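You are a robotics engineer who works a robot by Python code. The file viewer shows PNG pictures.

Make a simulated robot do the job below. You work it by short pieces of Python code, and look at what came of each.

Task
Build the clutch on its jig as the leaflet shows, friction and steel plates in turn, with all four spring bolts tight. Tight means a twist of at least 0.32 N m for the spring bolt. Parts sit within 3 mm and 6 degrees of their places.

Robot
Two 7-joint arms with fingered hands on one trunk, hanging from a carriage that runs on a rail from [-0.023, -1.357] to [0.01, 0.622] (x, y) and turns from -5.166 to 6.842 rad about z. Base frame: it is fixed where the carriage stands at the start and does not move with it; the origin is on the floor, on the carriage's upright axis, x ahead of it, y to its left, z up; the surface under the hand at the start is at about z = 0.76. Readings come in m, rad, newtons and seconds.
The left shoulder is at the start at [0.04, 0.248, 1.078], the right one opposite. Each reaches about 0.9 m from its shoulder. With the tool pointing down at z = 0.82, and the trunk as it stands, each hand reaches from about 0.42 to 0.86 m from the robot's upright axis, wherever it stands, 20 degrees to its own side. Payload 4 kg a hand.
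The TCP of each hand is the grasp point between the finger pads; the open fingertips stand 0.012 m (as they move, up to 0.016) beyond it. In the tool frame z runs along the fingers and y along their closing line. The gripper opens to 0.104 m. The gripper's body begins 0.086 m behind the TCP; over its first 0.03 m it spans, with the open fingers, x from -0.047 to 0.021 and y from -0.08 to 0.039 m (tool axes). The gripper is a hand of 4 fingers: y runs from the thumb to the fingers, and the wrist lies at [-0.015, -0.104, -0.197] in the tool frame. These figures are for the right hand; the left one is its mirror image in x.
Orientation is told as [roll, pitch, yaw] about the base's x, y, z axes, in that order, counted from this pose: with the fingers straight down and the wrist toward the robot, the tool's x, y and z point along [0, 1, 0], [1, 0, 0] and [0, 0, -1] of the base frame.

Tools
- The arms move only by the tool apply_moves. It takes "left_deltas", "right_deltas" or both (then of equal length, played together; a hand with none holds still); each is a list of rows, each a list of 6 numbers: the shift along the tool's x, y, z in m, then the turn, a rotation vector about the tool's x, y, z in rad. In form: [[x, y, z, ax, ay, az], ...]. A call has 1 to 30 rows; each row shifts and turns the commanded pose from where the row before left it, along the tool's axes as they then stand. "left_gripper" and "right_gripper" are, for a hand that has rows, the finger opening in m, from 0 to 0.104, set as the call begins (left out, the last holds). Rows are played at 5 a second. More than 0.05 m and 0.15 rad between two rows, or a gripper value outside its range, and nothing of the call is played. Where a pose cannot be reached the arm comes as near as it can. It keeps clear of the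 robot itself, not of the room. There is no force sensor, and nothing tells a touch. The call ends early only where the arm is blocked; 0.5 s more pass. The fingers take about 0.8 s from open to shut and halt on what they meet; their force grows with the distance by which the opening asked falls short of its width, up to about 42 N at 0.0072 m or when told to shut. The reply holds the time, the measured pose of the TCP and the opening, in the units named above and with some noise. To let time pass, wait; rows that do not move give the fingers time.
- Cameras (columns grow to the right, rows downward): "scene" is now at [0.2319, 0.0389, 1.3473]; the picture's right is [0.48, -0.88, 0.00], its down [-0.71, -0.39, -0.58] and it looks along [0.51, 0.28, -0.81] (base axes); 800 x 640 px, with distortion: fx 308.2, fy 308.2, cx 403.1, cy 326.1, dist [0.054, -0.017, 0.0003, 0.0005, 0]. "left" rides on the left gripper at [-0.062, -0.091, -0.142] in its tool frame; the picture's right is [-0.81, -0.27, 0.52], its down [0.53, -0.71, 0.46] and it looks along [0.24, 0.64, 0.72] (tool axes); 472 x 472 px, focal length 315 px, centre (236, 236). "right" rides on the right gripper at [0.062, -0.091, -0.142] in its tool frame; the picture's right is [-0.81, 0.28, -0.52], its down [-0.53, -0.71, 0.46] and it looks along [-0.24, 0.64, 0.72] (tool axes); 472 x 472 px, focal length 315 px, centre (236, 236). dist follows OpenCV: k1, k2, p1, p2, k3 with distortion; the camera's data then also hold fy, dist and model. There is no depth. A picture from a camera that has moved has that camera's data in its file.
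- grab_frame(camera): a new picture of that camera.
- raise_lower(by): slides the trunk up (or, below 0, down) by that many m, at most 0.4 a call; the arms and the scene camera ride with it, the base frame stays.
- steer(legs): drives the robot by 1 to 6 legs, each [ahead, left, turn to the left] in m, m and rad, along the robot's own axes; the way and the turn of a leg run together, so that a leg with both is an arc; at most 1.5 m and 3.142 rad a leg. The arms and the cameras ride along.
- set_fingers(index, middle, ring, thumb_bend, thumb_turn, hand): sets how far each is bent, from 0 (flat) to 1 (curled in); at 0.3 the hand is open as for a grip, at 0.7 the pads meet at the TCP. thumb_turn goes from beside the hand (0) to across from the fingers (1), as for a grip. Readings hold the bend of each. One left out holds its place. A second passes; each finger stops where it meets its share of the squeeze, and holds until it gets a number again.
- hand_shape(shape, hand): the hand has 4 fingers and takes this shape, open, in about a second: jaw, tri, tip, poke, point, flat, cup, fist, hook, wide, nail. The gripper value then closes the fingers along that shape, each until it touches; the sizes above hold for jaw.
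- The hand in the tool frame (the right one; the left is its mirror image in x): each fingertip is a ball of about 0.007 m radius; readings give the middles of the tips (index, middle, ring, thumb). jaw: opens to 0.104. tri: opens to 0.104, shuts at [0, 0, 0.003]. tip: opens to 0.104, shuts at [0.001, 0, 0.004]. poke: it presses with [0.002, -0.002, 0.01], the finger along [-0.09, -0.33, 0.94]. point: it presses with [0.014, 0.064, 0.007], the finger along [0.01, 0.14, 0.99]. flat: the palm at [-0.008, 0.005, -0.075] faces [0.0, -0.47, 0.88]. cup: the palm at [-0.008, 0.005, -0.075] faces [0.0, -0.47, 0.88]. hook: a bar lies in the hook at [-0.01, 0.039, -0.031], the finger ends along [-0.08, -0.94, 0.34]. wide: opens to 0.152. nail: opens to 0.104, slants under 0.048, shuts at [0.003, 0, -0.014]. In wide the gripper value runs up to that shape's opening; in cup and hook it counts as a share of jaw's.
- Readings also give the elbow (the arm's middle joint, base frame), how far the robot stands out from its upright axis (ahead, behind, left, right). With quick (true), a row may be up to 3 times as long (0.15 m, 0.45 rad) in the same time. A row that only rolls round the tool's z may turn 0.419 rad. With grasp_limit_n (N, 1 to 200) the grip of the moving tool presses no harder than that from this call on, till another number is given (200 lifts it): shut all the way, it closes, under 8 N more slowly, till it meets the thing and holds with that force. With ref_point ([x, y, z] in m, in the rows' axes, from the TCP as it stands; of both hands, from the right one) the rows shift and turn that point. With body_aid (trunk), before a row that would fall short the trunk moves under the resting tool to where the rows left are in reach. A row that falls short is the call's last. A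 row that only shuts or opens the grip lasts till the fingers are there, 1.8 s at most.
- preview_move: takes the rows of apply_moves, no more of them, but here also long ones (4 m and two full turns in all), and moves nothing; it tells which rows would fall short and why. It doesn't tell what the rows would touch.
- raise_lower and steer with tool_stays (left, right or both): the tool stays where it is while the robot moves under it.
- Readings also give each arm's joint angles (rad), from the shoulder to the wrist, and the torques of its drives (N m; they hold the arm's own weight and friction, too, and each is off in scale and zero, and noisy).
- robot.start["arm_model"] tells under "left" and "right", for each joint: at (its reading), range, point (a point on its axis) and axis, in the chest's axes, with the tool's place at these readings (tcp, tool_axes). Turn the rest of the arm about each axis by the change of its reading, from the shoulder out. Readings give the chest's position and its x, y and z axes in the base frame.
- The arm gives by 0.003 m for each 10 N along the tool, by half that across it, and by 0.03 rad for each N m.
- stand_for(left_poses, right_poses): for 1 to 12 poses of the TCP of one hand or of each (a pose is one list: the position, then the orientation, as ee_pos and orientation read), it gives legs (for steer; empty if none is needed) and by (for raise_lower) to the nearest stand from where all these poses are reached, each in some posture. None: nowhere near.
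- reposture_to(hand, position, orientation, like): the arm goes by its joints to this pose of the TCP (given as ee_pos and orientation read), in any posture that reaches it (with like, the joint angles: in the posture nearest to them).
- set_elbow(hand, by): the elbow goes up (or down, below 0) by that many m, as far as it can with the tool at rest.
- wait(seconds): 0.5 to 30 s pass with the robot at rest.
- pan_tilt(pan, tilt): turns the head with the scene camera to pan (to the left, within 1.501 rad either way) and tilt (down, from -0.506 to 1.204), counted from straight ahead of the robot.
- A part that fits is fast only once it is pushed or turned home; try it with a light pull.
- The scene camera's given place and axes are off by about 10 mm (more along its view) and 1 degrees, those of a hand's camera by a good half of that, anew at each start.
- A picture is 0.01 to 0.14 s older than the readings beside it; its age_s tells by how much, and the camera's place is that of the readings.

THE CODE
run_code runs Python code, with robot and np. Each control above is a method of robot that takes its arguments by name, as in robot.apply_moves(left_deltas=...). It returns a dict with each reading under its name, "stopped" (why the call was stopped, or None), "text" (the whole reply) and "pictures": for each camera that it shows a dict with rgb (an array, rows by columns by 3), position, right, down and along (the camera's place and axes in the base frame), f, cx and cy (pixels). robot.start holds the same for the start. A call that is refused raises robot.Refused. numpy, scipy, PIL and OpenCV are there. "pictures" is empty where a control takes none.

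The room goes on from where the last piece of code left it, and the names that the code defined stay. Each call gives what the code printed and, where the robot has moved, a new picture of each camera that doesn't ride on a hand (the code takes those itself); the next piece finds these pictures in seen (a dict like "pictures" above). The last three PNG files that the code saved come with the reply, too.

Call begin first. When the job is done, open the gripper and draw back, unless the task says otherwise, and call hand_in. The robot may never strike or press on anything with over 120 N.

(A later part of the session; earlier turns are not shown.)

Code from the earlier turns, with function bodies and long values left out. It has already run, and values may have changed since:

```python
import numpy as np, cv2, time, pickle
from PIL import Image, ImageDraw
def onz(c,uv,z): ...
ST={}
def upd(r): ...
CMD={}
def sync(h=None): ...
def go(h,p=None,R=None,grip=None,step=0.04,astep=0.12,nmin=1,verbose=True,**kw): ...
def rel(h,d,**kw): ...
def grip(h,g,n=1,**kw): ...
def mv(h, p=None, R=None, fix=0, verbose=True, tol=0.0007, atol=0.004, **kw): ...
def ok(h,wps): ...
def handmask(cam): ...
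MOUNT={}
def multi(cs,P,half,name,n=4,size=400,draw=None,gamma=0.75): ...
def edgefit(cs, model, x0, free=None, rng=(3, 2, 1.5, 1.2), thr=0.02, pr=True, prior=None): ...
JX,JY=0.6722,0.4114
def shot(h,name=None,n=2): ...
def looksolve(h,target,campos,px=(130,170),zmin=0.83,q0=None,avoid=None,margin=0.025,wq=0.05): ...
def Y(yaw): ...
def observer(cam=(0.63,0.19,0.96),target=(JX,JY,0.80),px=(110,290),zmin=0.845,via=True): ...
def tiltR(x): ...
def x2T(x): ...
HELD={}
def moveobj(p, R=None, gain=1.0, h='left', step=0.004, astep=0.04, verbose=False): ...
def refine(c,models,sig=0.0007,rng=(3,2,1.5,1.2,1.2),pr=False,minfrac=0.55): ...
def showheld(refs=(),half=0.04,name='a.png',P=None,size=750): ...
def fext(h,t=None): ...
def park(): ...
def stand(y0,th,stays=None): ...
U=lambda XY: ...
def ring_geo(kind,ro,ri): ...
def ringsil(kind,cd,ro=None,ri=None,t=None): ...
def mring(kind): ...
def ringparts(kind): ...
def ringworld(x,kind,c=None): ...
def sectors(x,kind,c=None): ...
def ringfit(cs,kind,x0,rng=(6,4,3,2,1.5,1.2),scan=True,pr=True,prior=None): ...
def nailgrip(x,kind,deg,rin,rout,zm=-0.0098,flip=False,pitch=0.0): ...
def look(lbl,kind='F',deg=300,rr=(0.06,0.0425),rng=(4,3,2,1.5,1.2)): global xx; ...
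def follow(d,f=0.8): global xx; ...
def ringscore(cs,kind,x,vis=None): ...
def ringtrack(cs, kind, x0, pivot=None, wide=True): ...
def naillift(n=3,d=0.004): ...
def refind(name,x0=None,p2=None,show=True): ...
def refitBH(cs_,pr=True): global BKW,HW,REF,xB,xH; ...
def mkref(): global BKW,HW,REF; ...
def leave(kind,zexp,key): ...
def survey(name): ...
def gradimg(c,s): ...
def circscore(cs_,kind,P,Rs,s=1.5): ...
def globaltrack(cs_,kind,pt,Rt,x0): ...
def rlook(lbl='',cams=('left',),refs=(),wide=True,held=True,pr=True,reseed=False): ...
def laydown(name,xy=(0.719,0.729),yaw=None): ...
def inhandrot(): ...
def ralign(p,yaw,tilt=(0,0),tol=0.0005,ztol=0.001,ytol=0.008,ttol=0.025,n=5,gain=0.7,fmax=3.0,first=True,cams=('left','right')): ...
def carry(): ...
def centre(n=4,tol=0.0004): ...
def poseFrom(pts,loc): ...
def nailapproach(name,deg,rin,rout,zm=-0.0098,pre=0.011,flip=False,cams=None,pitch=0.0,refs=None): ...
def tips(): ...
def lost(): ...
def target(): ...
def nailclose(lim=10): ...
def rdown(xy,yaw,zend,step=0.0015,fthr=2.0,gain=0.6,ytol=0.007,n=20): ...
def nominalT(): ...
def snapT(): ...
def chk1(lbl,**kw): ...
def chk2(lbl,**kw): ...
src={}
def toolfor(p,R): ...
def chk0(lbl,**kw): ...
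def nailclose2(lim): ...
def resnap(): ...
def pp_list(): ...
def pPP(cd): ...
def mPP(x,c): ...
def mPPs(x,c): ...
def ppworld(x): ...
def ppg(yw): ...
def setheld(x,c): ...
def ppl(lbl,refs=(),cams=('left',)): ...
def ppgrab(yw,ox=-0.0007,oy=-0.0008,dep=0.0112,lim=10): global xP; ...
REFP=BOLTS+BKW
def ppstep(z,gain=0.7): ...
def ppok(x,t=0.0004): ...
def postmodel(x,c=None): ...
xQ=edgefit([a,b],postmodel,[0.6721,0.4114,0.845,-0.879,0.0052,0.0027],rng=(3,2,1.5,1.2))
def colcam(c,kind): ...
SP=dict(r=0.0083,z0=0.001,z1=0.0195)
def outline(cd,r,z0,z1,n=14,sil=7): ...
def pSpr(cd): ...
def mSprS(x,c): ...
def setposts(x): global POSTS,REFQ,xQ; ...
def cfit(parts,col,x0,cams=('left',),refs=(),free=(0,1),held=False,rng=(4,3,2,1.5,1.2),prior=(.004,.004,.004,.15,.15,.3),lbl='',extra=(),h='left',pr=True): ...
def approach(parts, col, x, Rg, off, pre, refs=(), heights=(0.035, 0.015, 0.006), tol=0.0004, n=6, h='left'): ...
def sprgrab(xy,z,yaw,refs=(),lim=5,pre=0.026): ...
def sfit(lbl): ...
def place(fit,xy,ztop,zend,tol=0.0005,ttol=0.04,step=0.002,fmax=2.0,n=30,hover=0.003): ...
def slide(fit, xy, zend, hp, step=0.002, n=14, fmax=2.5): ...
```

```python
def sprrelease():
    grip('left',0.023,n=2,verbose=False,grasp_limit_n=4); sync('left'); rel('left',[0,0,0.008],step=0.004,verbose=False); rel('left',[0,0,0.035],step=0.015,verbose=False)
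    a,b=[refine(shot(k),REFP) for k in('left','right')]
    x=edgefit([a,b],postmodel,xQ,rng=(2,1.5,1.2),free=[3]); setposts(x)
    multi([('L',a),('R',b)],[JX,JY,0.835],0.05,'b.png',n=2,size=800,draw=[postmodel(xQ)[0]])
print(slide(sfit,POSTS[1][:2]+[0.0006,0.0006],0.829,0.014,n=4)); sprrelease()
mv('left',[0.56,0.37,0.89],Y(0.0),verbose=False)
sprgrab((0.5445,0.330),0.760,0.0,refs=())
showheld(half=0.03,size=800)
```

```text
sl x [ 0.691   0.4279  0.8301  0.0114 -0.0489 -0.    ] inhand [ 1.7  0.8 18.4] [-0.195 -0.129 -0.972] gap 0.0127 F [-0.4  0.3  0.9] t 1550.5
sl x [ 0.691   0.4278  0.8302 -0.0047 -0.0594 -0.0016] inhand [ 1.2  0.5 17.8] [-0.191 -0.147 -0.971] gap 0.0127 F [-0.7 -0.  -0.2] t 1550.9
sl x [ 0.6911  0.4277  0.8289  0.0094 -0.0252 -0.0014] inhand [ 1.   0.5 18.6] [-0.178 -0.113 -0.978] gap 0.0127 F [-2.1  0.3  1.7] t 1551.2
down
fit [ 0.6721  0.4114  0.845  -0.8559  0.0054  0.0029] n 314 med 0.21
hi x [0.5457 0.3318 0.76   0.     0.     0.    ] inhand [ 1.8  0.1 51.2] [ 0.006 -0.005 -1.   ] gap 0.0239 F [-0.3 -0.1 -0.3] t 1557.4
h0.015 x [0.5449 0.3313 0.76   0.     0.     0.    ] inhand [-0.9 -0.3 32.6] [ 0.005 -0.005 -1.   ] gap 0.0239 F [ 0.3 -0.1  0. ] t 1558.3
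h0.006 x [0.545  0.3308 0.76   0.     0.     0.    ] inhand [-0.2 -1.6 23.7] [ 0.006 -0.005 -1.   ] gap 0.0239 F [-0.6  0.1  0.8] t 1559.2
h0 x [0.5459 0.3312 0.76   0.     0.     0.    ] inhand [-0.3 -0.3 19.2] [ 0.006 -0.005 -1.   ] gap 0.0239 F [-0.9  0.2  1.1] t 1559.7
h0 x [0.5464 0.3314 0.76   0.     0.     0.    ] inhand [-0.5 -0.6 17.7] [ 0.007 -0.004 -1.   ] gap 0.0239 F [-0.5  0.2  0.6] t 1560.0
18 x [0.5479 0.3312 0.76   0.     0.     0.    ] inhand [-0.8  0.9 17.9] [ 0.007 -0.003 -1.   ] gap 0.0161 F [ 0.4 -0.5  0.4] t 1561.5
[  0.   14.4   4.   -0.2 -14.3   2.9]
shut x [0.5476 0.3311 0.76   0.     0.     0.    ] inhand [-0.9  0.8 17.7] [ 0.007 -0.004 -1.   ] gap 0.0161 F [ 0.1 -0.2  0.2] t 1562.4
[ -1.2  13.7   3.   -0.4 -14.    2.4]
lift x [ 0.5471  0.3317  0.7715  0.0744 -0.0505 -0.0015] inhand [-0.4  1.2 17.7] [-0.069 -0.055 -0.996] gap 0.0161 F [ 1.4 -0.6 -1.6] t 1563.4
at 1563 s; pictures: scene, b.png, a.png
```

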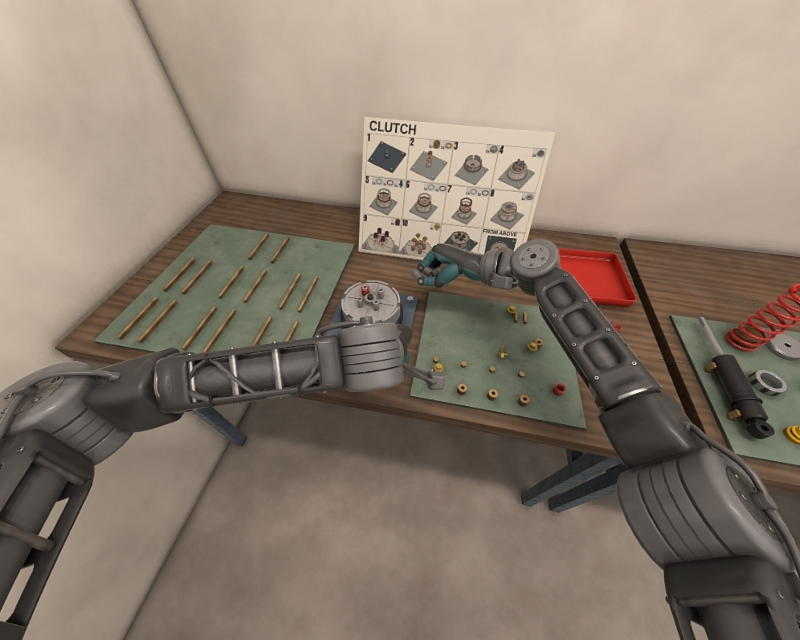

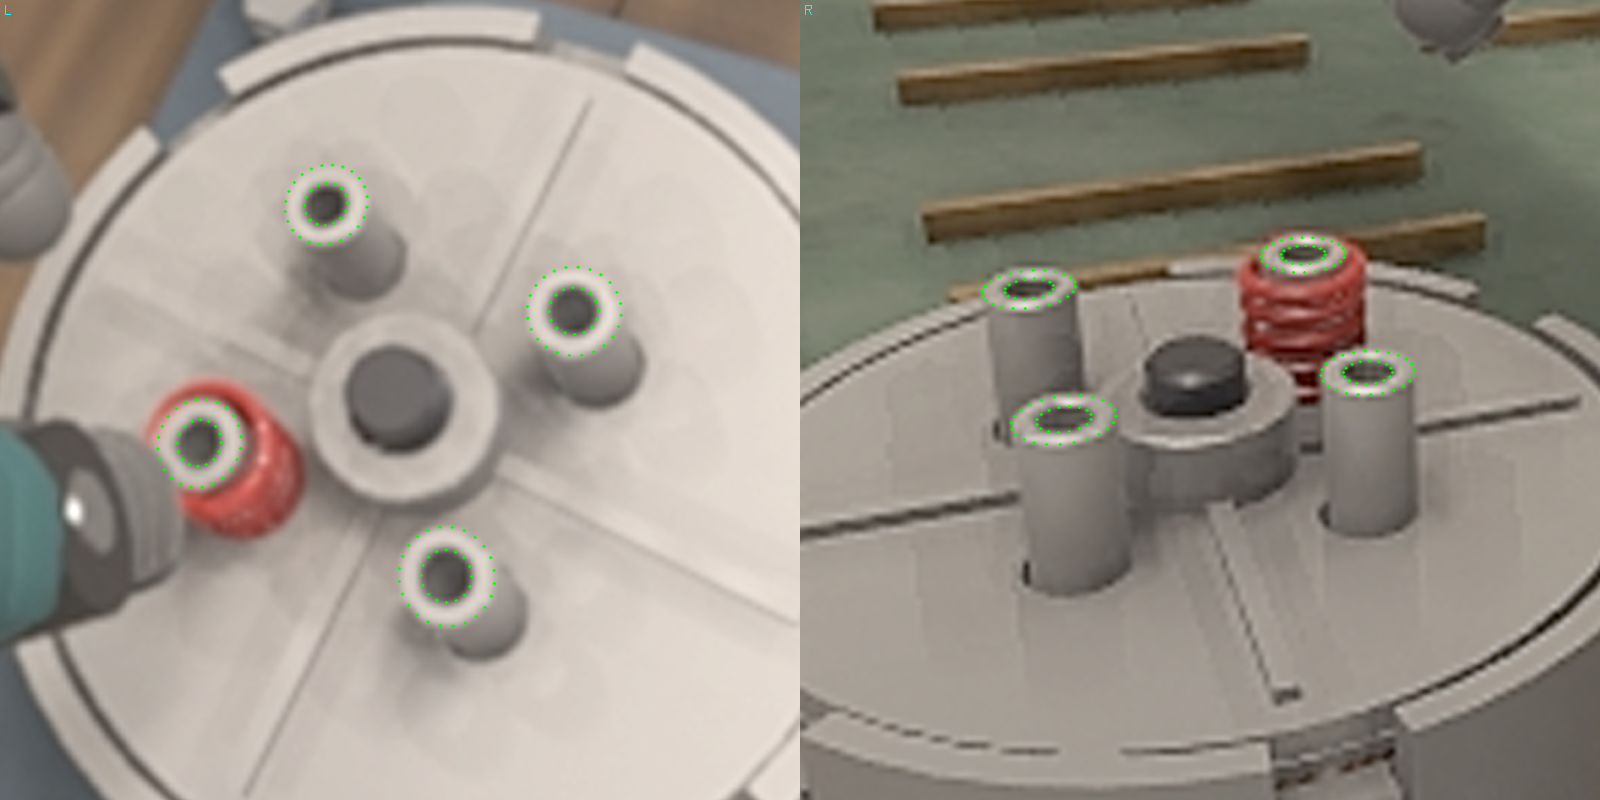

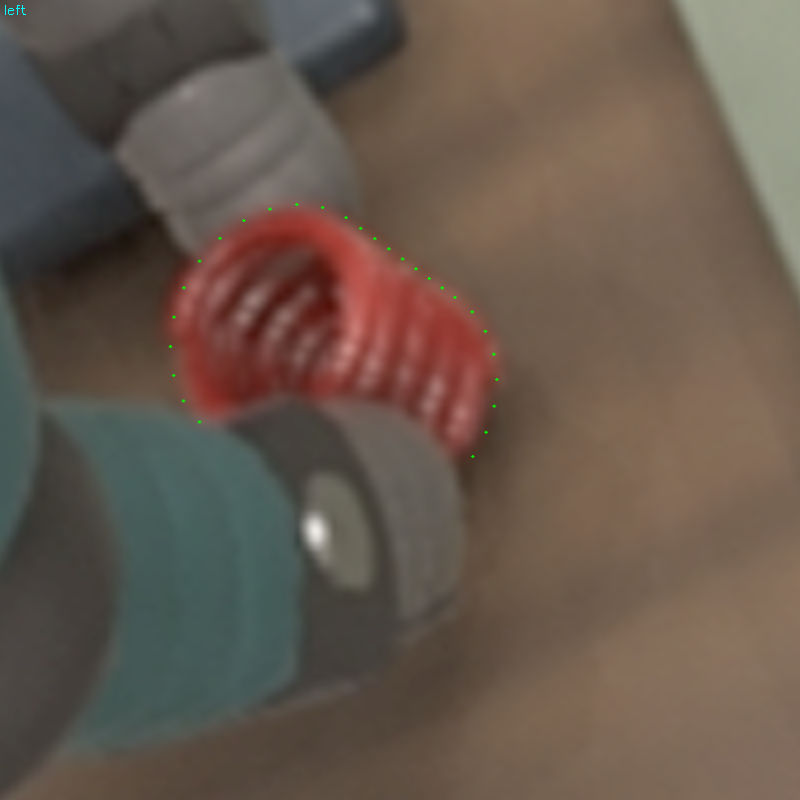

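```python
def enter(fit,xy,ztop,tol=0.0006,ttol=0.06,n=14,hover=0.0025,fmax=2.0,dip=0.003):
    xy=np.array(xy[:2]); x=HELD['x']
    for i in range(n):
        e=xy-x[:2]; tl=np.hypot(x[3],x[4]); y=x.copy()
        if x[2]<ztop-0.0018: return 'in'
        good=np.linalg.norm(e)<tol and (tl<ttol or x[2]<ztop+0.0008) and x[2]<ztop+hover+0.0015
        z=ztop-dip if good else ztop+hover
        if tl>0.7*ttol and not good and x[2]>ztop+0.0008: y[3:5]=0
        if not good and x[2]<ztop+0.0008: z=x[2]+0.0015
        moveobj([*(x[:2]+e*(0.55 if np.linalg.norm(e)<0.0015 else 0.9)),z],tiltR(y),step=0.003 if good else 0.005); x=fit('en'); F=fext('left')
        if F[2]>fmax or np.linalg.norm(F[:2])>1.3*fmax: return 'force'
    return 'n'
def sprplace(k,yaw):
    x=HELD['x']; sync('left')
    rel('left',[0,0,0.868-x[2]],step=0.025,verbose=False); pt,Rt=CMD['left']; Rn=Y(yaw)
    go('left',np.array([*POSTS[k][:2],0.860])-Rn@HELD['T'][0],Rn,step=0.025,astep=0.08,verbose=False); x=sfit('over'); x=sfit('again')
    r=enter(sfit,POSTS[k][:2]+[0.0003,0.0003],0.845); print(r)
    if r=='in':
        r=slide(sfit,POSTS[k][:2]+[0.0004,0.0004],0.832,0.014,step=0.003); print(r)
    showheld(REFQ,half=0.03,size=800); return r
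r=sprplace(2,0.25)
if r=='down': sprrelease()
```

```text
over x [ 0.6559  0.4317  0.8584  0.0607 -0.0663  0.2477] inhand [ 0.4  1.9 18.3] [-0.046 -0.076 -0.996] gap 0.0161 F [-0.4 -0.3  0.4] t 1566.4
again x [ 0.6558  0.4317  0.8584  0.0594 -0.0555  0.2477] inhand [ 0.3  1.8 18.3] [-0.047 -0.066 -0.997] gap 0.0161 F [-0.4 -0.3  0.4] t 1566.4
en x [ 0.6573  0.4304  0.8466  0.0352 -0.0137  0.2486] inhand [ 0.7  2.3 18.7] [-0.074 -0.09  -0.993] gap 0.0161 F [-0.3  0.1  0.3] t 1567.3
en x [ 0.6564  0.4301  0.8492  0.0777 -0.0469  0.249 ] inhand [ 0.8  2.4 17.9] [-0.106 -0.131 -0.986] gap 0.0161 F [ 0.6 -0.3 -0.7] t 1567.7
en x [ 0.6559  0.4296  0.8476 -0.0847  0.0904  0.251 ] inhand [-0.1  0.8 18.1] [-0.051 -0.019 -0.999] gap 0.0161 F [ 0.3  0.3 -0.2] t 1568.6
en x [ 0.6559  0.4288  0.8468 -0.0293  0.0279  0.2492] inhand [-0.3  0.2 18.4] [-0.028  0.009 -1.   ] gap 0.0146 F [-0.1 -0.   0.2] t 1569.7
en x [ 0.6571  0.4296  0.848  -0.0156  0.0014  0.2505] inhand [-0.3  0.5 18.1] [-0.038 -0.02  -0.999] gap 0.0145 F [ 0.9 -0.1 -0.8] t 1570.2
en x [ 0.6567  0.4303  0.8408 -0.0107 -0.0069  0.2502] inhand [-0.2  0.8 18.3] [-0.041 -0.03  -0.999] gap 0.0145 F [-0.3  0.1  0.2] t 1571.1
in
sl x [ 0.6555  0.4298  0.8378 -0.0117  0.003   0.2501] inhand [-0.2  0.6 18.3] [-0.042 -0.019 -0.999] gap 0.0145 F [ 0.1 -0.1 -0.3] t 1572.0
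sl x [ 0.6565  0.4296  0.838  -0.0506  0.0249  0.2495] inhand [-0.4  0.3 18.3] [-0.009  0.012 -1.   ] gap 0.0145 F [-0.3  0.1 -0.3] t 1572.5
sl x [0.6562 0.4301 0.8362 0.0967 0.0505 0.2501] inhand [ 1.7 -0.  17.7] [-0.159 -0.    -0.987] gap 0.0144 F [-0.7  0.4  0.5] t 1573.1
sl x [0.6567 0.4305 0.8334 0.0883 0.0111 0.2508] inhand [ 1.5  0.3 17.6] [-0.14  -0.036 -0.99 ] gap 0.0141 F [-1.5  0.1  0.8] t 1573.9
sl x [0.6566 0.4302 0.8315 0.0675 0.0053 0.2506] inhand [ 1.2  0.3 17.9] [-0.12  -0.036 -0.992] gap 0.0141 F [-0.5  0.1  0.5] t 1574.5
down
fit [ 0.6721  0.4114  0.845  -0.8562  0.0054  0.0029] n 311 med 0.2
at 1578 s; pictures: scene, a.png, b.png
```

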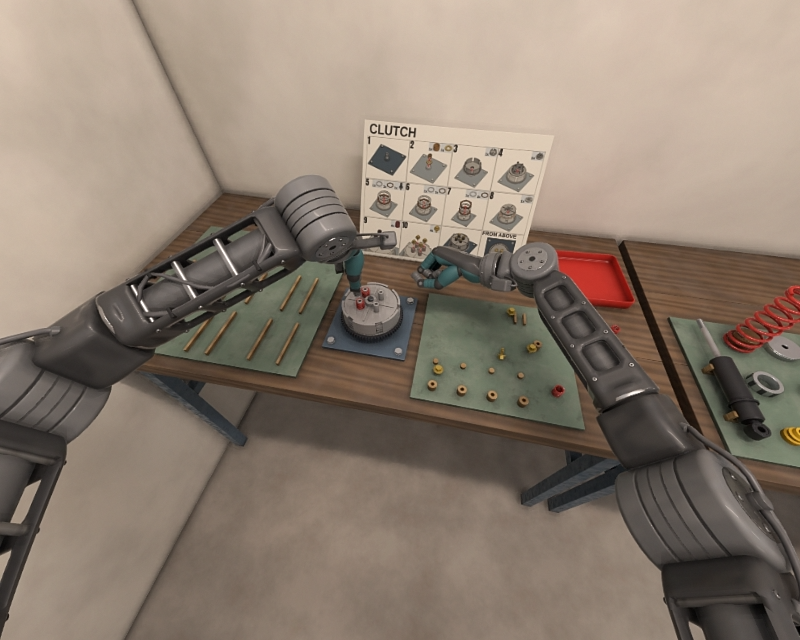

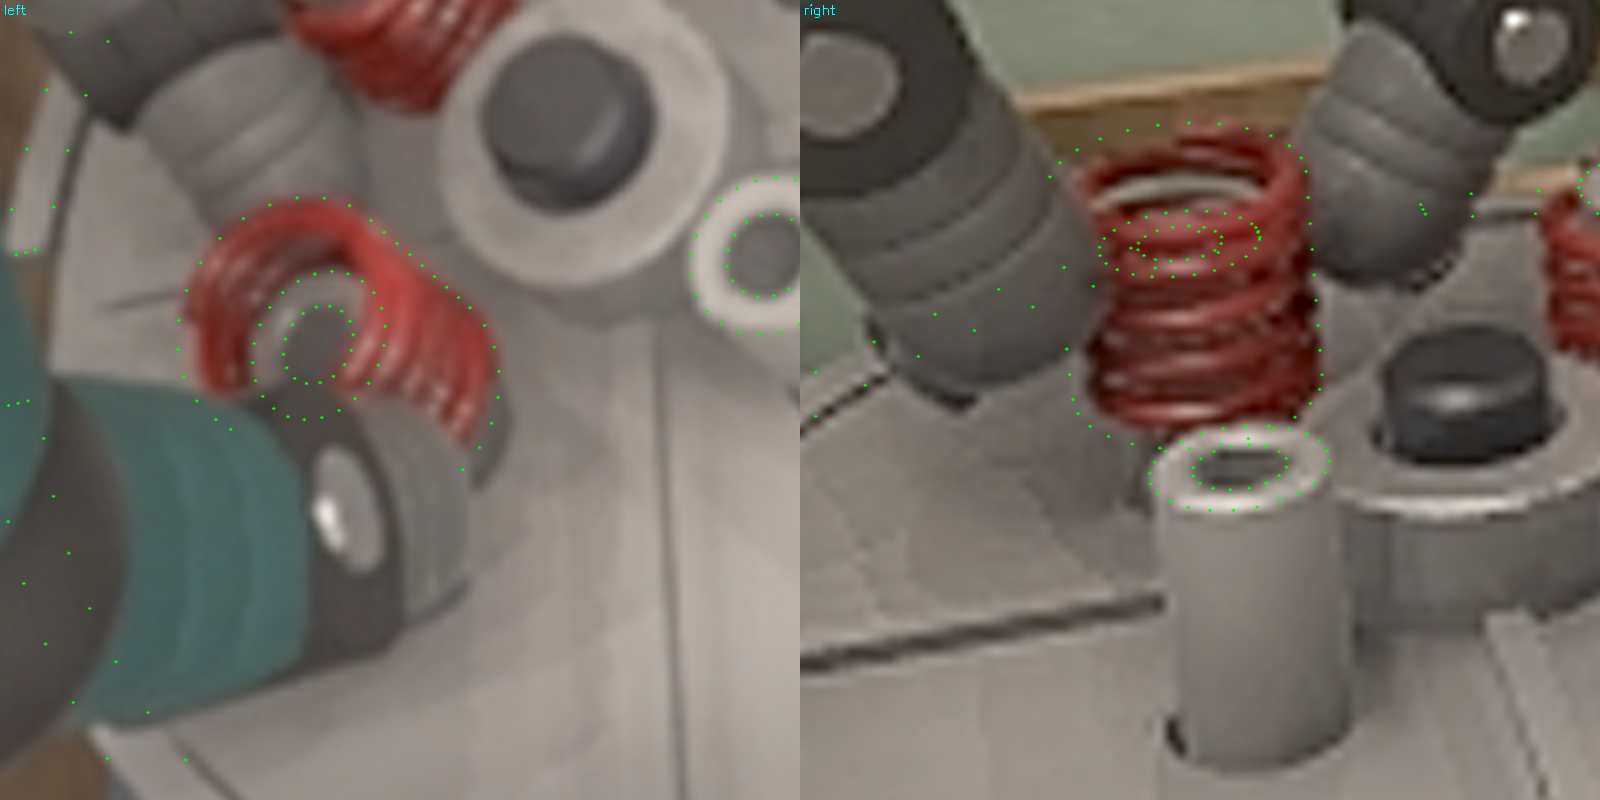

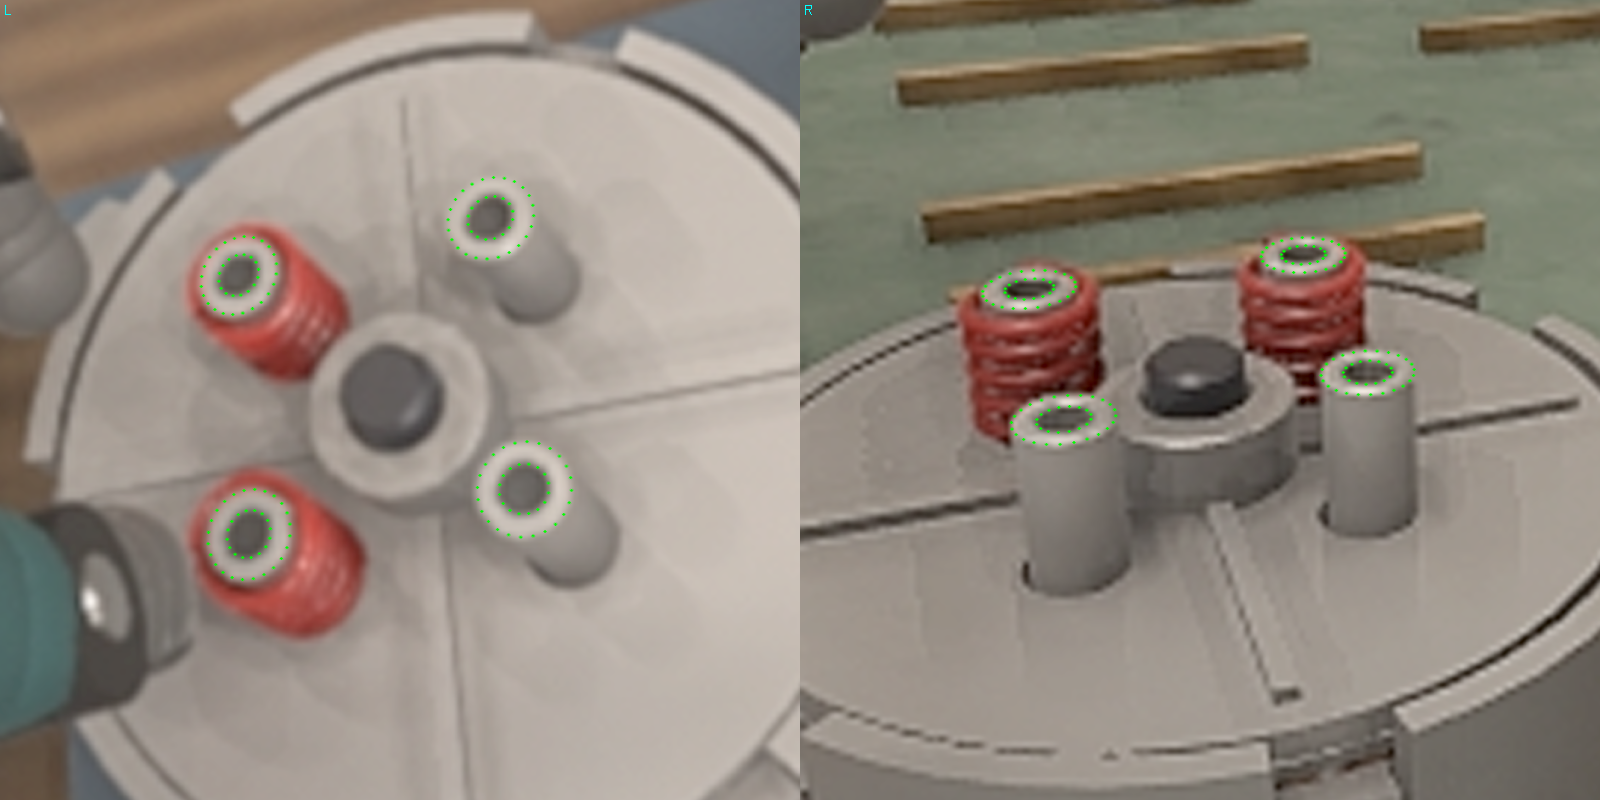

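```python
for k in ['gravtau','gravfeat','force','tau','looksolve','handpts']: print(src[k][1])
print(fext('right'), fext('left'))
import dis
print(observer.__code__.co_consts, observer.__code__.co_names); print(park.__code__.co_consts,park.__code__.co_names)
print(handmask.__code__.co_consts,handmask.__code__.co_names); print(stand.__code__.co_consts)
print(np.round(MOUNT['left'][0],4),np.round(MOUNT['right'][0],4))
```

```text
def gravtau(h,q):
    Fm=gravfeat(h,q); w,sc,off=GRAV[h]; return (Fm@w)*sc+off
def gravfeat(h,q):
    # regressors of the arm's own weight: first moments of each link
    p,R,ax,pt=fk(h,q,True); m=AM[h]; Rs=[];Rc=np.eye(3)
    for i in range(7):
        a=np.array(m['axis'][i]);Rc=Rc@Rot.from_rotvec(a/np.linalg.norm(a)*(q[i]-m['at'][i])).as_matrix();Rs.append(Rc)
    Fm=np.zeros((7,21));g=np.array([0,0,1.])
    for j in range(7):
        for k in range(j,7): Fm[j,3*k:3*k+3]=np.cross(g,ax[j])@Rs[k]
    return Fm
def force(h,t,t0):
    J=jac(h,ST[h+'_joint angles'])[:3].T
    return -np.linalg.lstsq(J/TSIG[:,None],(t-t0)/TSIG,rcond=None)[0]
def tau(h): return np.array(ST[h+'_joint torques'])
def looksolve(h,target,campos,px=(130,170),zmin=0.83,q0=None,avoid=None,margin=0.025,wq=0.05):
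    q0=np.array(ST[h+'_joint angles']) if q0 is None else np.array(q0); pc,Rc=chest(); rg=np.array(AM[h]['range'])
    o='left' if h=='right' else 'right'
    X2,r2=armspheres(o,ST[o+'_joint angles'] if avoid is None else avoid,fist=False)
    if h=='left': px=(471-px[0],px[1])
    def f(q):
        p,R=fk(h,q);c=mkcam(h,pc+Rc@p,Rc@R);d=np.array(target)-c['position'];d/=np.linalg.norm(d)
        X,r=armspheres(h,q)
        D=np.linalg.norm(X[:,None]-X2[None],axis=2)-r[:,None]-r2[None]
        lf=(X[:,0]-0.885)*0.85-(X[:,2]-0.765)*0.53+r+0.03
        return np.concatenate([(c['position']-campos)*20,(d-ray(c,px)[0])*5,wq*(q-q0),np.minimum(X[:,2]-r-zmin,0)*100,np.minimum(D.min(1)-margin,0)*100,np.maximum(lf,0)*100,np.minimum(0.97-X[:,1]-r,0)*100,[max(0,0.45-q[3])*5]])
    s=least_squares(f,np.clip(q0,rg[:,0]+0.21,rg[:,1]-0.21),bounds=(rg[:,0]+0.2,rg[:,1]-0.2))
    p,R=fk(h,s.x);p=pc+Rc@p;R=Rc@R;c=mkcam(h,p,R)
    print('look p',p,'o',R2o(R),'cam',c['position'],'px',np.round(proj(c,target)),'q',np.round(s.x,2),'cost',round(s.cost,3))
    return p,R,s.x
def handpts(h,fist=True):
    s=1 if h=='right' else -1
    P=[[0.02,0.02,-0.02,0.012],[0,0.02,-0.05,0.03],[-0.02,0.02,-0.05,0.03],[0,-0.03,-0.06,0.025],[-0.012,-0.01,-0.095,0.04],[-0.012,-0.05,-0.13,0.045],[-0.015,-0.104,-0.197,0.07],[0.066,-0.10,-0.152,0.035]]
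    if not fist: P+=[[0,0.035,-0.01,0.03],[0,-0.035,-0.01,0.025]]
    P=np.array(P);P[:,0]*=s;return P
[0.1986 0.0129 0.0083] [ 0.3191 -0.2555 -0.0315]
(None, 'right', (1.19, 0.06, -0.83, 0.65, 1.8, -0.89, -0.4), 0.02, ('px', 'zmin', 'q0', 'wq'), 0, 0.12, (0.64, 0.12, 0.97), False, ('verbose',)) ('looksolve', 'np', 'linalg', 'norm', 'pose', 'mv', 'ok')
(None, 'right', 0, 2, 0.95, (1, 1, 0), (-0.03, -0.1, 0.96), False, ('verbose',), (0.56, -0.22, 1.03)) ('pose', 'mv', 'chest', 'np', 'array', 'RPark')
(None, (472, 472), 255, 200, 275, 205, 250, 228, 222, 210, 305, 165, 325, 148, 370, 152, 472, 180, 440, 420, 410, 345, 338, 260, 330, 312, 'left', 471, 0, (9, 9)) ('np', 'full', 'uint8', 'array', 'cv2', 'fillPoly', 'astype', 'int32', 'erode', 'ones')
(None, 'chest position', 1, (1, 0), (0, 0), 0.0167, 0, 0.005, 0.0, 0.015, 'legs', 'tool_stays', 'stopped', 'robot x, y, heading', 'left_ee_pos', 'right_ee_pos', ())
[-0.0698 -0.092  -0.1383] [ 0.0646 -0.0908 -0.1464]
at 1578 s; pictures: none, as the robot has not moved
```

```python
mv('left',[0.64,0.56,0.93],Y(-0.2),verbose=False)
sync('right'); rel('right',[-0.07,-0.08,0.08],step=0.03,verbose=False)
print(ok('right',[([0.62,0.05,0.92],Y(0.2))])); mv('right',[0.62,0.05,0.92],Y(0.2))
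upd(robot.hand_shape(shape='tip',hand='right')); upd(robot.hand_shape(shape='fist',hand='left')); sync('left'); sync('right')
stand(0.42,0.0); sync('left'); sync('right'); print(ST['left_elbow'],ST['right_elbow'])
pO,RO,qO=looksolve('left',[JX,JY,0.845],np.array([0.645,0.62,0.95]),px=(120,185),zmin=0.81,q0=(1.19,0.06,-0.83,0.65,1.8,-0.89,-0.4),wq=0.02)
print(ok('left',[(pO+[-0.03,0.05,0.08],RO),(pO,RO)]))
```

```text
True
right p [0.622  0.0488 0.9183] o [0.002 0.    0.201] gap 0.0001 err mm [ 2.  -1.2 -1.7] mrad [2. 0. 1.] t 1582.9
[] None [0.0073, 0.4191, 1.0225] [0.0056, 0.4174, 0.004] [0.6347, 0.7238, 0.9316] [0.6312, 0.2099, 0.9189]
[0.251, 0.9198, 1.0013] [0.2773, -0.0625, 1.0448]
look p [0.7059 0.5221 0.8115] o [-0.6818 -0.1267 -0.7244] cam [0.645 0.62  0.95 ] px [351. 185.] q [ 1.24  0.29 -0.84  0.6   1.83 -1.29 -0.48] cost 0.0
True
at 1588 s; pictures: scene
```

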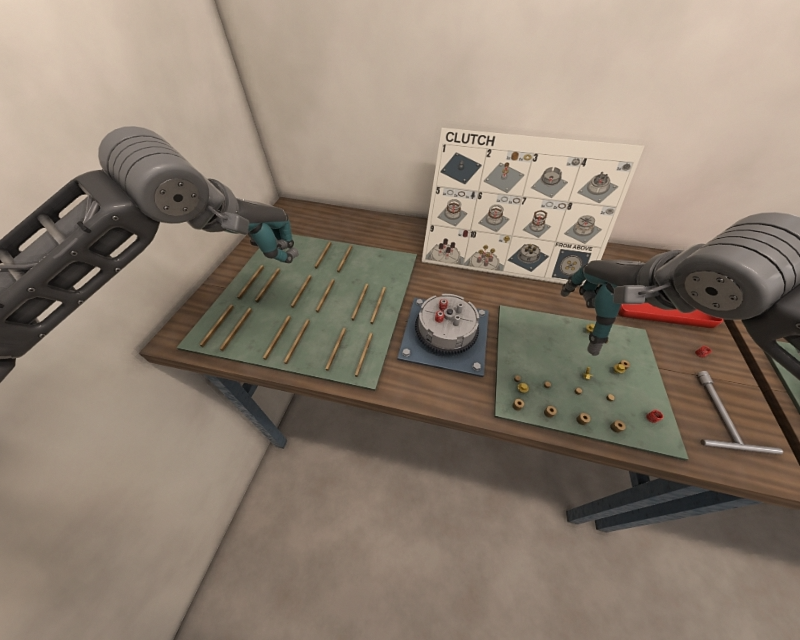

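```python
mv('left',pO+[-0.03,0.05,0.08],RO,verbose=False); mv('left',pO,RO,step=0.025); OBSL=(pO.copy(),RO.copy()); print(ST['left_elbow'])
cL=refine(shot('left'),REFQ,pr=True); multi([('L',cL)],[JX,JY,0.835],0.09,'b.png',n=1,size=900,draw=[m[0] for m in REFQ])
RV=[]
for p,yw in (([0.60,0.16,0.86],0.2),([0.60,0.04,0.85],0.0),([0.67,0.05,0.85],0.4),([0.68,-0.08,0.85],-0.2),([0.56,-0.06,0.86],-0.3),([0.54,0.02,0.85],0.3)):
    if ok('right',[(p,Y(yw))]):
        mv('right',p,Y(yw),verbose=False,grip=0.03); RV.append(shot('right')); print(ST['right_elbow'],fext('right'))
Image.fromarray(np.vstack([np.hstack([cv2.resize(c['rgb'],None,fx=1.4,fy=1.4,interpolation=cv2.INTER_CUBIC) for c in RV[i:i+3]]) for i in (0,3)])).save('a.png')
```

```text
left p [0.7073 0.5246 0.8097] o [-0.685 -0.124 -0.718] gap 0.0001 err mm [ 1.4  2.5 -1.8] mrad [-1.  4.  6.] t 1594.0
[0.3526, 0.7344, 0.9423]
  refine left [ 0.2 -0.3 -0.6  0.7  0.6 -0.1] [0.   0.   0.96 0.62 0.86 0.77 0.91 0.73 0.91 1.   0.8  0.75 0.68 0.8 ]
[0.2293, -0.0998, 1.0202] [ 1.1183  0.2121 -1.2819]
[0.1761, -0.1277, 1.0221] [ 0.022   0.3935 -0.2461]
[0.2408, -0.0909, 1.0083] [-0.9026 -0.1489  0.5674]
[0.2226, -0.1, 1.0133] [-0.8345  0.1408  0.9125]
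[0.1233, -0.1492, 1.0213] [ 0.9173 -0.1724 -0.6991]
[0.1129, -0.1478, 1.0194] [-0.4944  0.1451  0.101 ]
at 1604 s; pictures: scene, b.png, a.png
```

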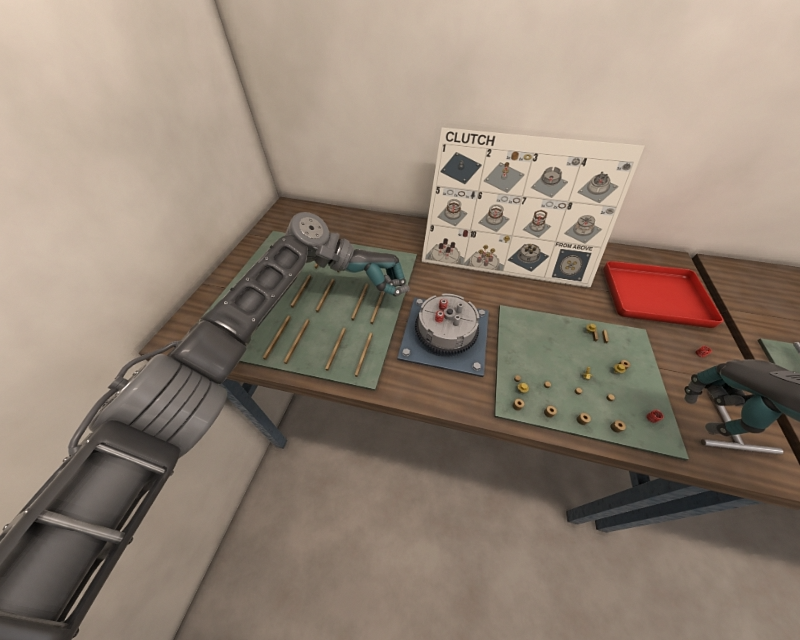

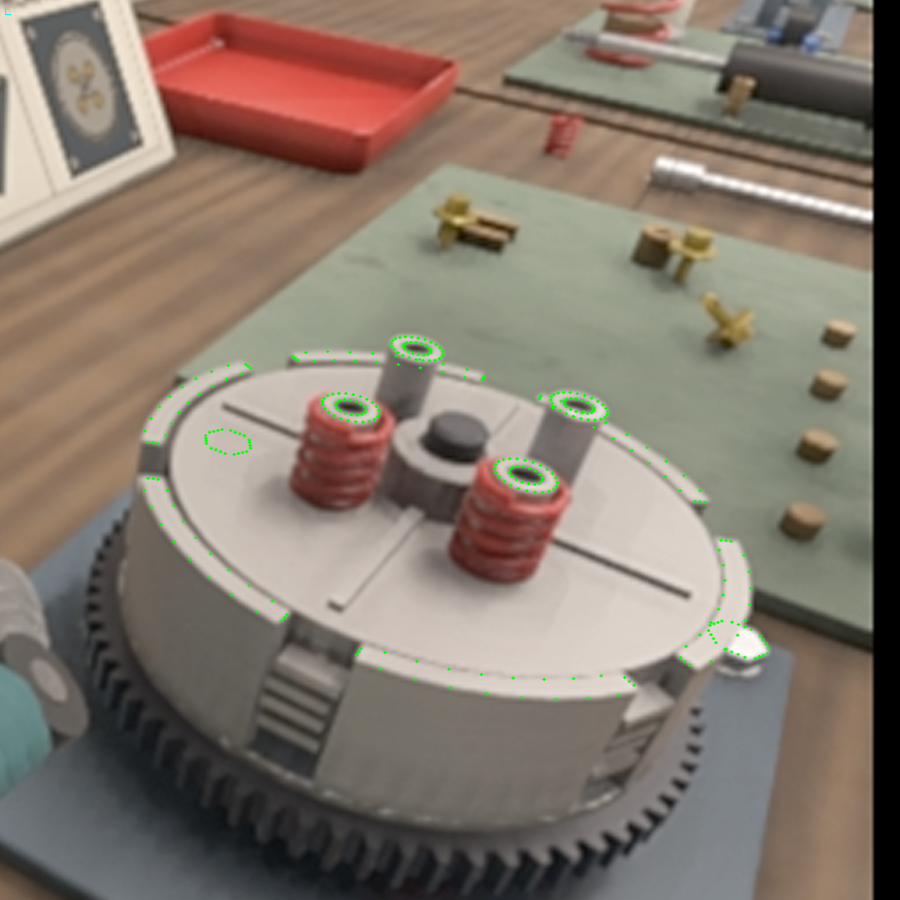

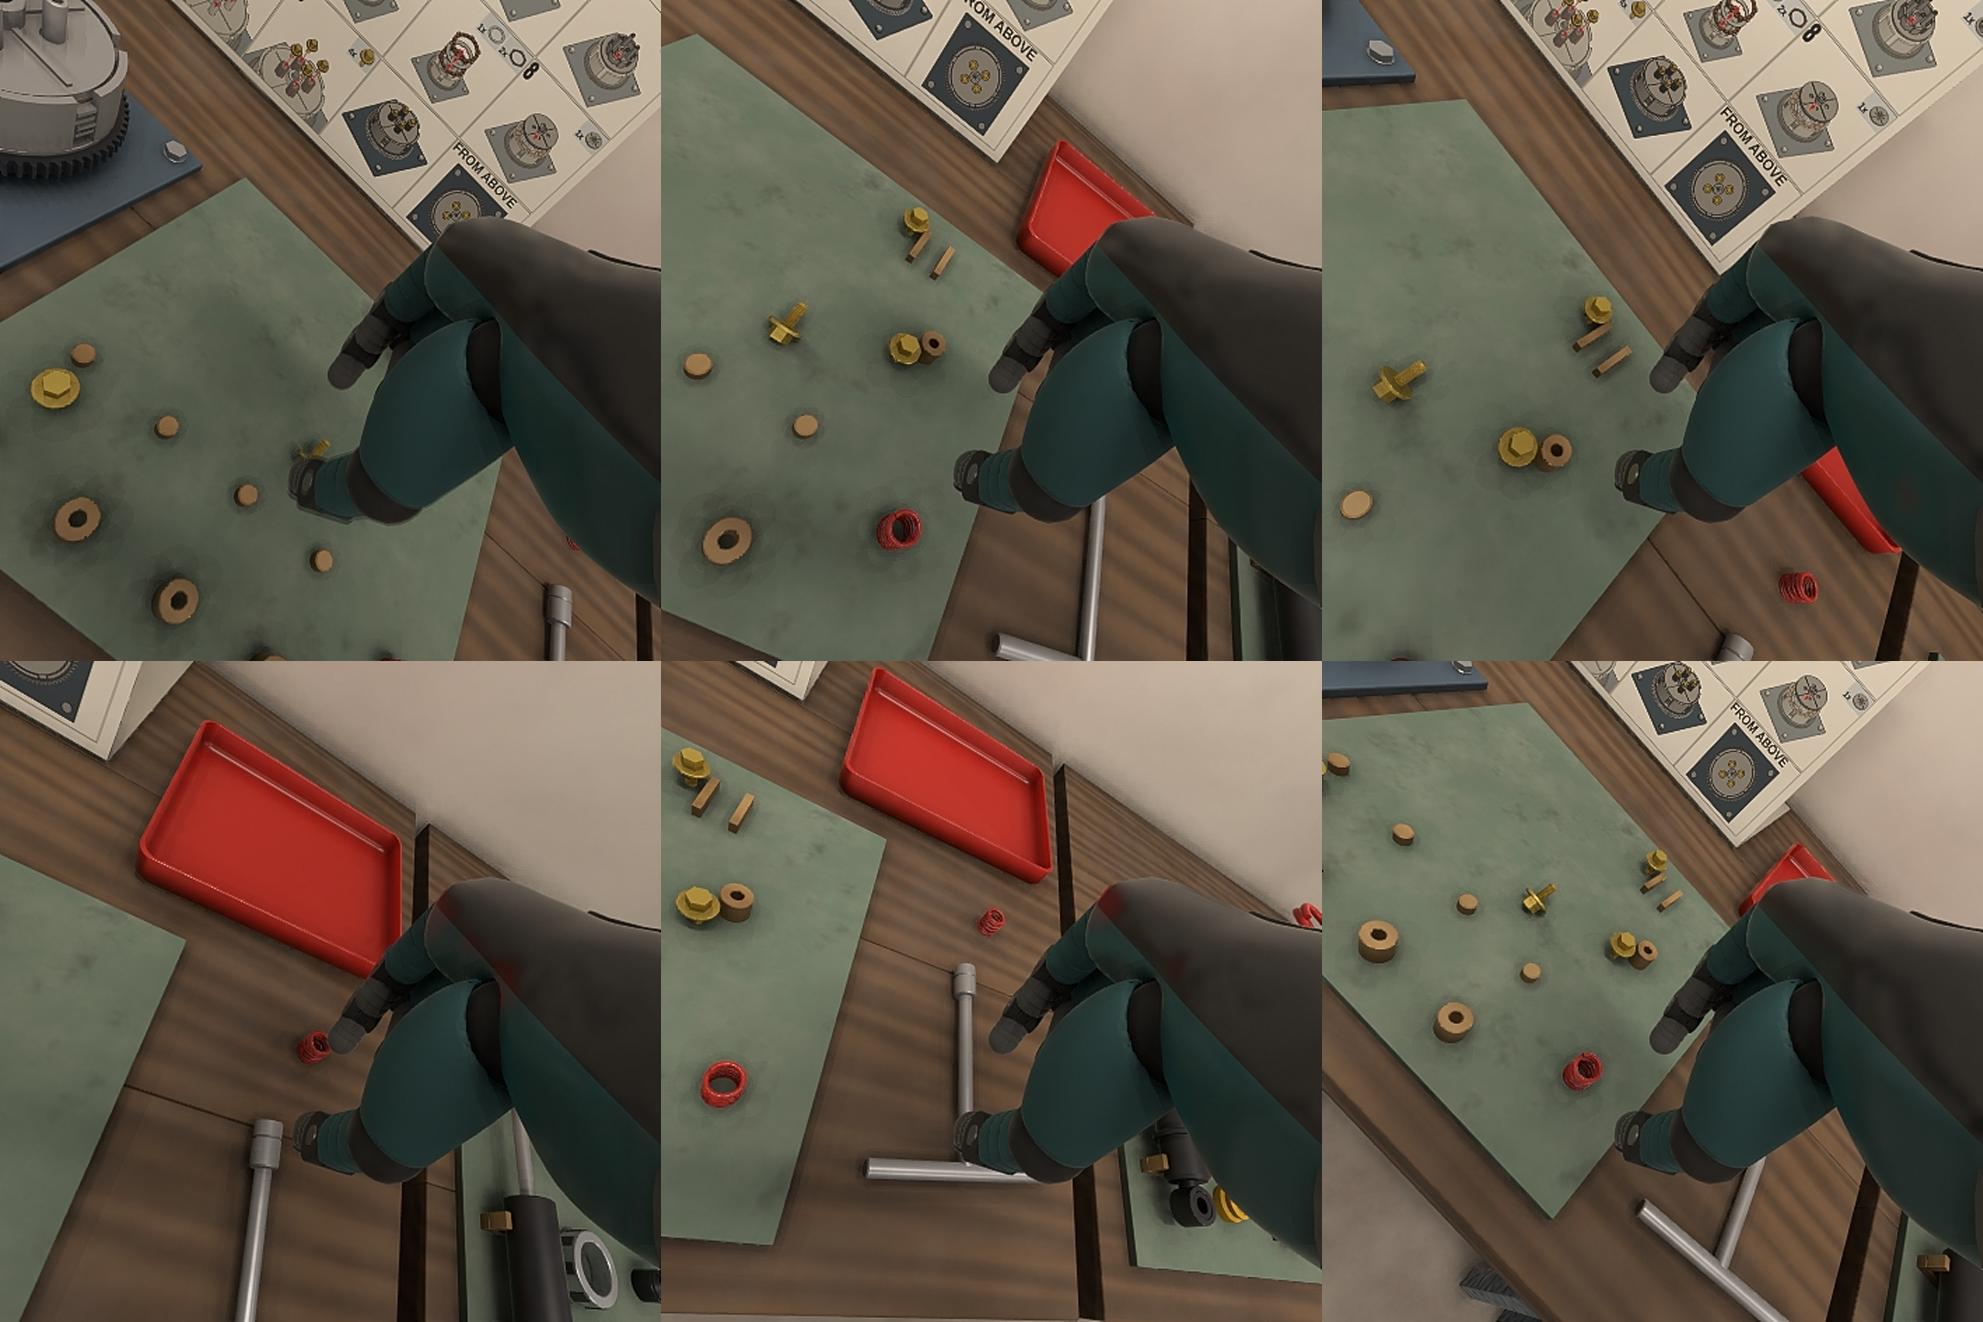

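```python
open('lib27.py','w').write('''
W='right'; O='left'
def tipsW(): return np.round(np.array(ST[W+'_fingertips'])[[0,3]].ravel()*1000,1)
def sfit(lbl): return cfit(pSpr,'red',None,held=True,cams=(W,O),refs=REFQ,free=(0,1,2,3,4),lbl=lbl,rng=(3,2,1.5,1.2),h=W)
def sprgrab(xy,z,yaw,refs=(),lim=5,pre=0.027):
    Rg=Y(yaw); x=approach(pSpr,'red',[*xy,z,0,0,0],Rg,[0.0004 if W=='right' else -0.0004,-0.0003,0.0175],pre,refs=refs,h=W,tol=0.0005)
    kw=dict(refs=refs,cams=(W,),h=W)
    grip(W,0.018,n=2,verbose=False,grasp_limit_n=4); cfit(pSpr,'red',x,lbl='18',**kw); print(tipsW())
    grip(W,0.0,n=3,verbose=False,grasp_limit_n=lim); cfit(pSpr,'red',x,lbl='shut',**kw); print(tipsW()); sync(W)
    rel(W,[0,0,0.012],step=0.004,verbose=False); return cfit(pSpr,'red',None,held=True,free=(0,1,3,4),lbl='lift',cams=(W,),h=W)
def enter(fit,xy,ztop,tol=0.0006,ttol=0.06,n=14,hover=0.0025,fmax=2.5,dip=0.003):
    xy=np.array(xy[:2]); x=HELD['x']
    for i in range(n):
        e=xy-x[:2]; tl=np.hypot(x[3],x[4]); y=x.copy()
        if x[2]<ztop-0.0018: return 'in'
        good=np.linalg.norm(e)<tol and (tl<ttol or x[2]<ztop+0.0008) and x[2]<ztop+hover+0.0015
        z=ztop-dip if good else ztop+hover
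        if tl>0.7*ttol and not good and x[2]>ztop+0.0008: y[3:5]=0
        if not good and x[2]<ztop+0.0008: z=x[2]+0.0015
        moveobj([*(x[:2]+e*(0.55 if np.linalg.norm(e)<0.0015 else 0.9)),z],tiltR(y),step=0.003 if good else 0.005,h=W); x=fit('en'); F=fext(W)
        if F[2]>fmax or np.linalg.norm(F[:2])>1.3*fmax: return 'force'
    return 'n'
def slide(fit,xy,zend,hp,step=0.002,n=14,fmax=3.0):
    xy=np.array(xy[:2]); x=HELD['x']
    for i in range(n):
        p,R=x2T(x); e=xy-(p+R[:,2]*hp)[:2]; pt,Rt=HELD['cs'][0]['tool']
        dz=0 if np.linalg.norm(e)>0.0012 else min(step,x[2]-zend)
        CMD[W]=(pt.copy(),Rt.copy()); rel(W,[*(e*0.6),-dz],verbose=False,step=0.003); x=fit('sl'); F=fext(W)
        if F[2]>fmax or np.linalg.norm(F[:2])>1.3*fmax: return 'force'
        if x[2]<zend+0.0008: return 'down'
    return 'n'
def sprplace(k,yaw):
    x=HELD['x']; sync(W)
    rel(W,[0,0,0.868-x[2]],step=0.025,verbose=False); Rn=Y(yaw)
    go(W,np.array([*POSTS[k][:2],0.862])-Rn@HELD['T'][0],Rn,step=0.025,astep=0.08,verbose=False); x=sfit('over'); x=sfit('again')
    if abs(HELD['T'][0][2]-0.018)>0.003 or ST[W+'_finger_gap']<0.009: showheld(REFQ,half=0.03,size=800); return 'lost'
    r=enter(sfit,POSTS[k][:2],0.845); print(r)
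    if r=='in':
        r=slide(sfit,POSTS[k][:2],0.832,0.014,step=0.003); print(r)
    showheld(REFQ,half=0.03,size=800); return r
def sprrelease():
    grip(W,0.023,n=2,verbose=False,grasp_limit_n=4); sync(W); rel(W,[0,0,0.008],step=0.004,verbose=False); rel(W,[0,0,0.035],step=0.015,verbose=False)
    a,b=[refine(shot(k),REFP) for k in(W,O)]
    x=edgefit([a,b],postmodel,xQ,rng=(2,1.5,1.2),free=[3]); setposts(x)
    multi([(W,a),(O,b)],[JX,JY,0.835],0.05,'b.png',n=2,size=800,draw=[postmodel(xQ)[0]])
''')
exec(open('lib27.py').read())
def standfit(cs,xy,z):
    cs=[colcam(c,'red') for c in cs]
    def m(x,c):
        P,T=pSpr(c['position']-np.array([x[0],x[1],z])); return P+[x[0],x[1],z],T
    return edgefit(cs,m,xy,rng=(6,4,3,2,1.5))
g=onz(RV[4],((990-661)/1.4,(922-661)/1.4),0.770); print(g)
s4=standfit([RV[2],RV[4]],np.ravel(g)[:2],0.760); s3=standfit([RV[1],RV[4],RV[5]],[0.5604,0.0356],0.768)
sprgrab(s3,0.768,0.2)
showheld(half=0.03,size=800)
```

```text
[ 0.7349 -0.1054  0.77  ]
fit [ 0.7356 -0.1053] n 84 med 0.42
fit [0.5621 0.0347] n 112 med 0.43
hi x [0.5609 0.0347 0.768  0.     0.     0.    ] inhand [ 0.5 -1.9 51.6] [ 0.    -0.003 -1.   ] gap 0.0254 F [ 0.8  0.1 -3. ] t 1606.6
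h0.015 x [0.5605 0.0331 0.768  0.     0.     0.    ] inhand [-1.1  1.9 35.2] [-0.    -0.002 -1.   ] gap 0.0254 F [-0.8 -0.1  0.6] t 1607.5
h0.006 x [0.5604 0.0339 0.768  0.     0.     0.    ] inhand [-0.2 -1.6 22.4] [ 0.002 -0.003 -1.   ] gap 0.0254 F [-1.  -0.2  0.8] t 1608.4
h0 x [0.5618 0.0341 0.768  0.     0.     0.    ] inhand [ 0.3  0.4 17.5] [ 0.002 -0.003 -1.   ] gap 0.0254 F [-1.4 -0.   1. ] t 1609.0
h0 x [0.5619 0.0341 0.768  0.     0.     0.    ] inhand [ 0.2  0.5 17.9] [ 0.001 -0.002 -1.   ] gap 0.0254 F [ 0.6  0.3 -0.8] t 1609.3
h0 x [0.5611 0.0343 0.768  0.     0.     0.    ] inhand [ 0.2  0.5 18.1] [ 0.    -0.001 -1.   ] gap 0.0254 F [-0.   0.2 -0.2] t 1609.6
h0 x [0.5609 0.0342 0.768  0.     0.     0.    ] inhand [ 0.3  0.4 18.2] [ 0.    -0.001 -1.   ] gap 0.0254 F [ 0.3  0.3 -0.9] t 1609.9
h0 x [0.5608 0.0347 0.768  0.     0.     0.    ] inhand [ 0.5 -1.1 17.6] [ 0.    -0.003 -1.   ] gap 0.0254 F [ 0.3  0.1 -0.4] t 1610.3
h0 x [0.5614 0.0343 0.768  0.     0.     0.    ] inhand [ 1.2  0.4 17.7] [-0.001 -0.002 -1.   ] gap 0.0254 F [-0.8 -0.   0.3] t 1611.0
18 x [0.5604 0.035  0.768  0.     0.     0.    ] inhand [ 2.  -0.4 17.8] [-0.    -0.002 -1.   ] gap 0.0165 F [-0.4 -0.1  0.4] t 1612.3
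[  1.3  13.3   4.2  -0.1 -15.3   2.7]
shut x [0.5604 0.0356 0.768  0.     0.     0.    ] inhand [ 2.7 -0.4 18. ] [-0.    -0.002 -1.   ] gap 0.0113 F [0.4 0.1 0.7] t 1613.4
[  1.3  13.3   4.2   0.1 -14.    3.5]
lift x [ 0.561   0.0357  0.7804 -0.0616 -0.1011  0.0004] inhand [ 2.3  0.2 18. ] [ 0.08  -0.089 -0.993] gap 0.0112 F [ 0.8  0.1 -0.8] t 1614.5
at 1614 s; pictures: scene, a.png
```

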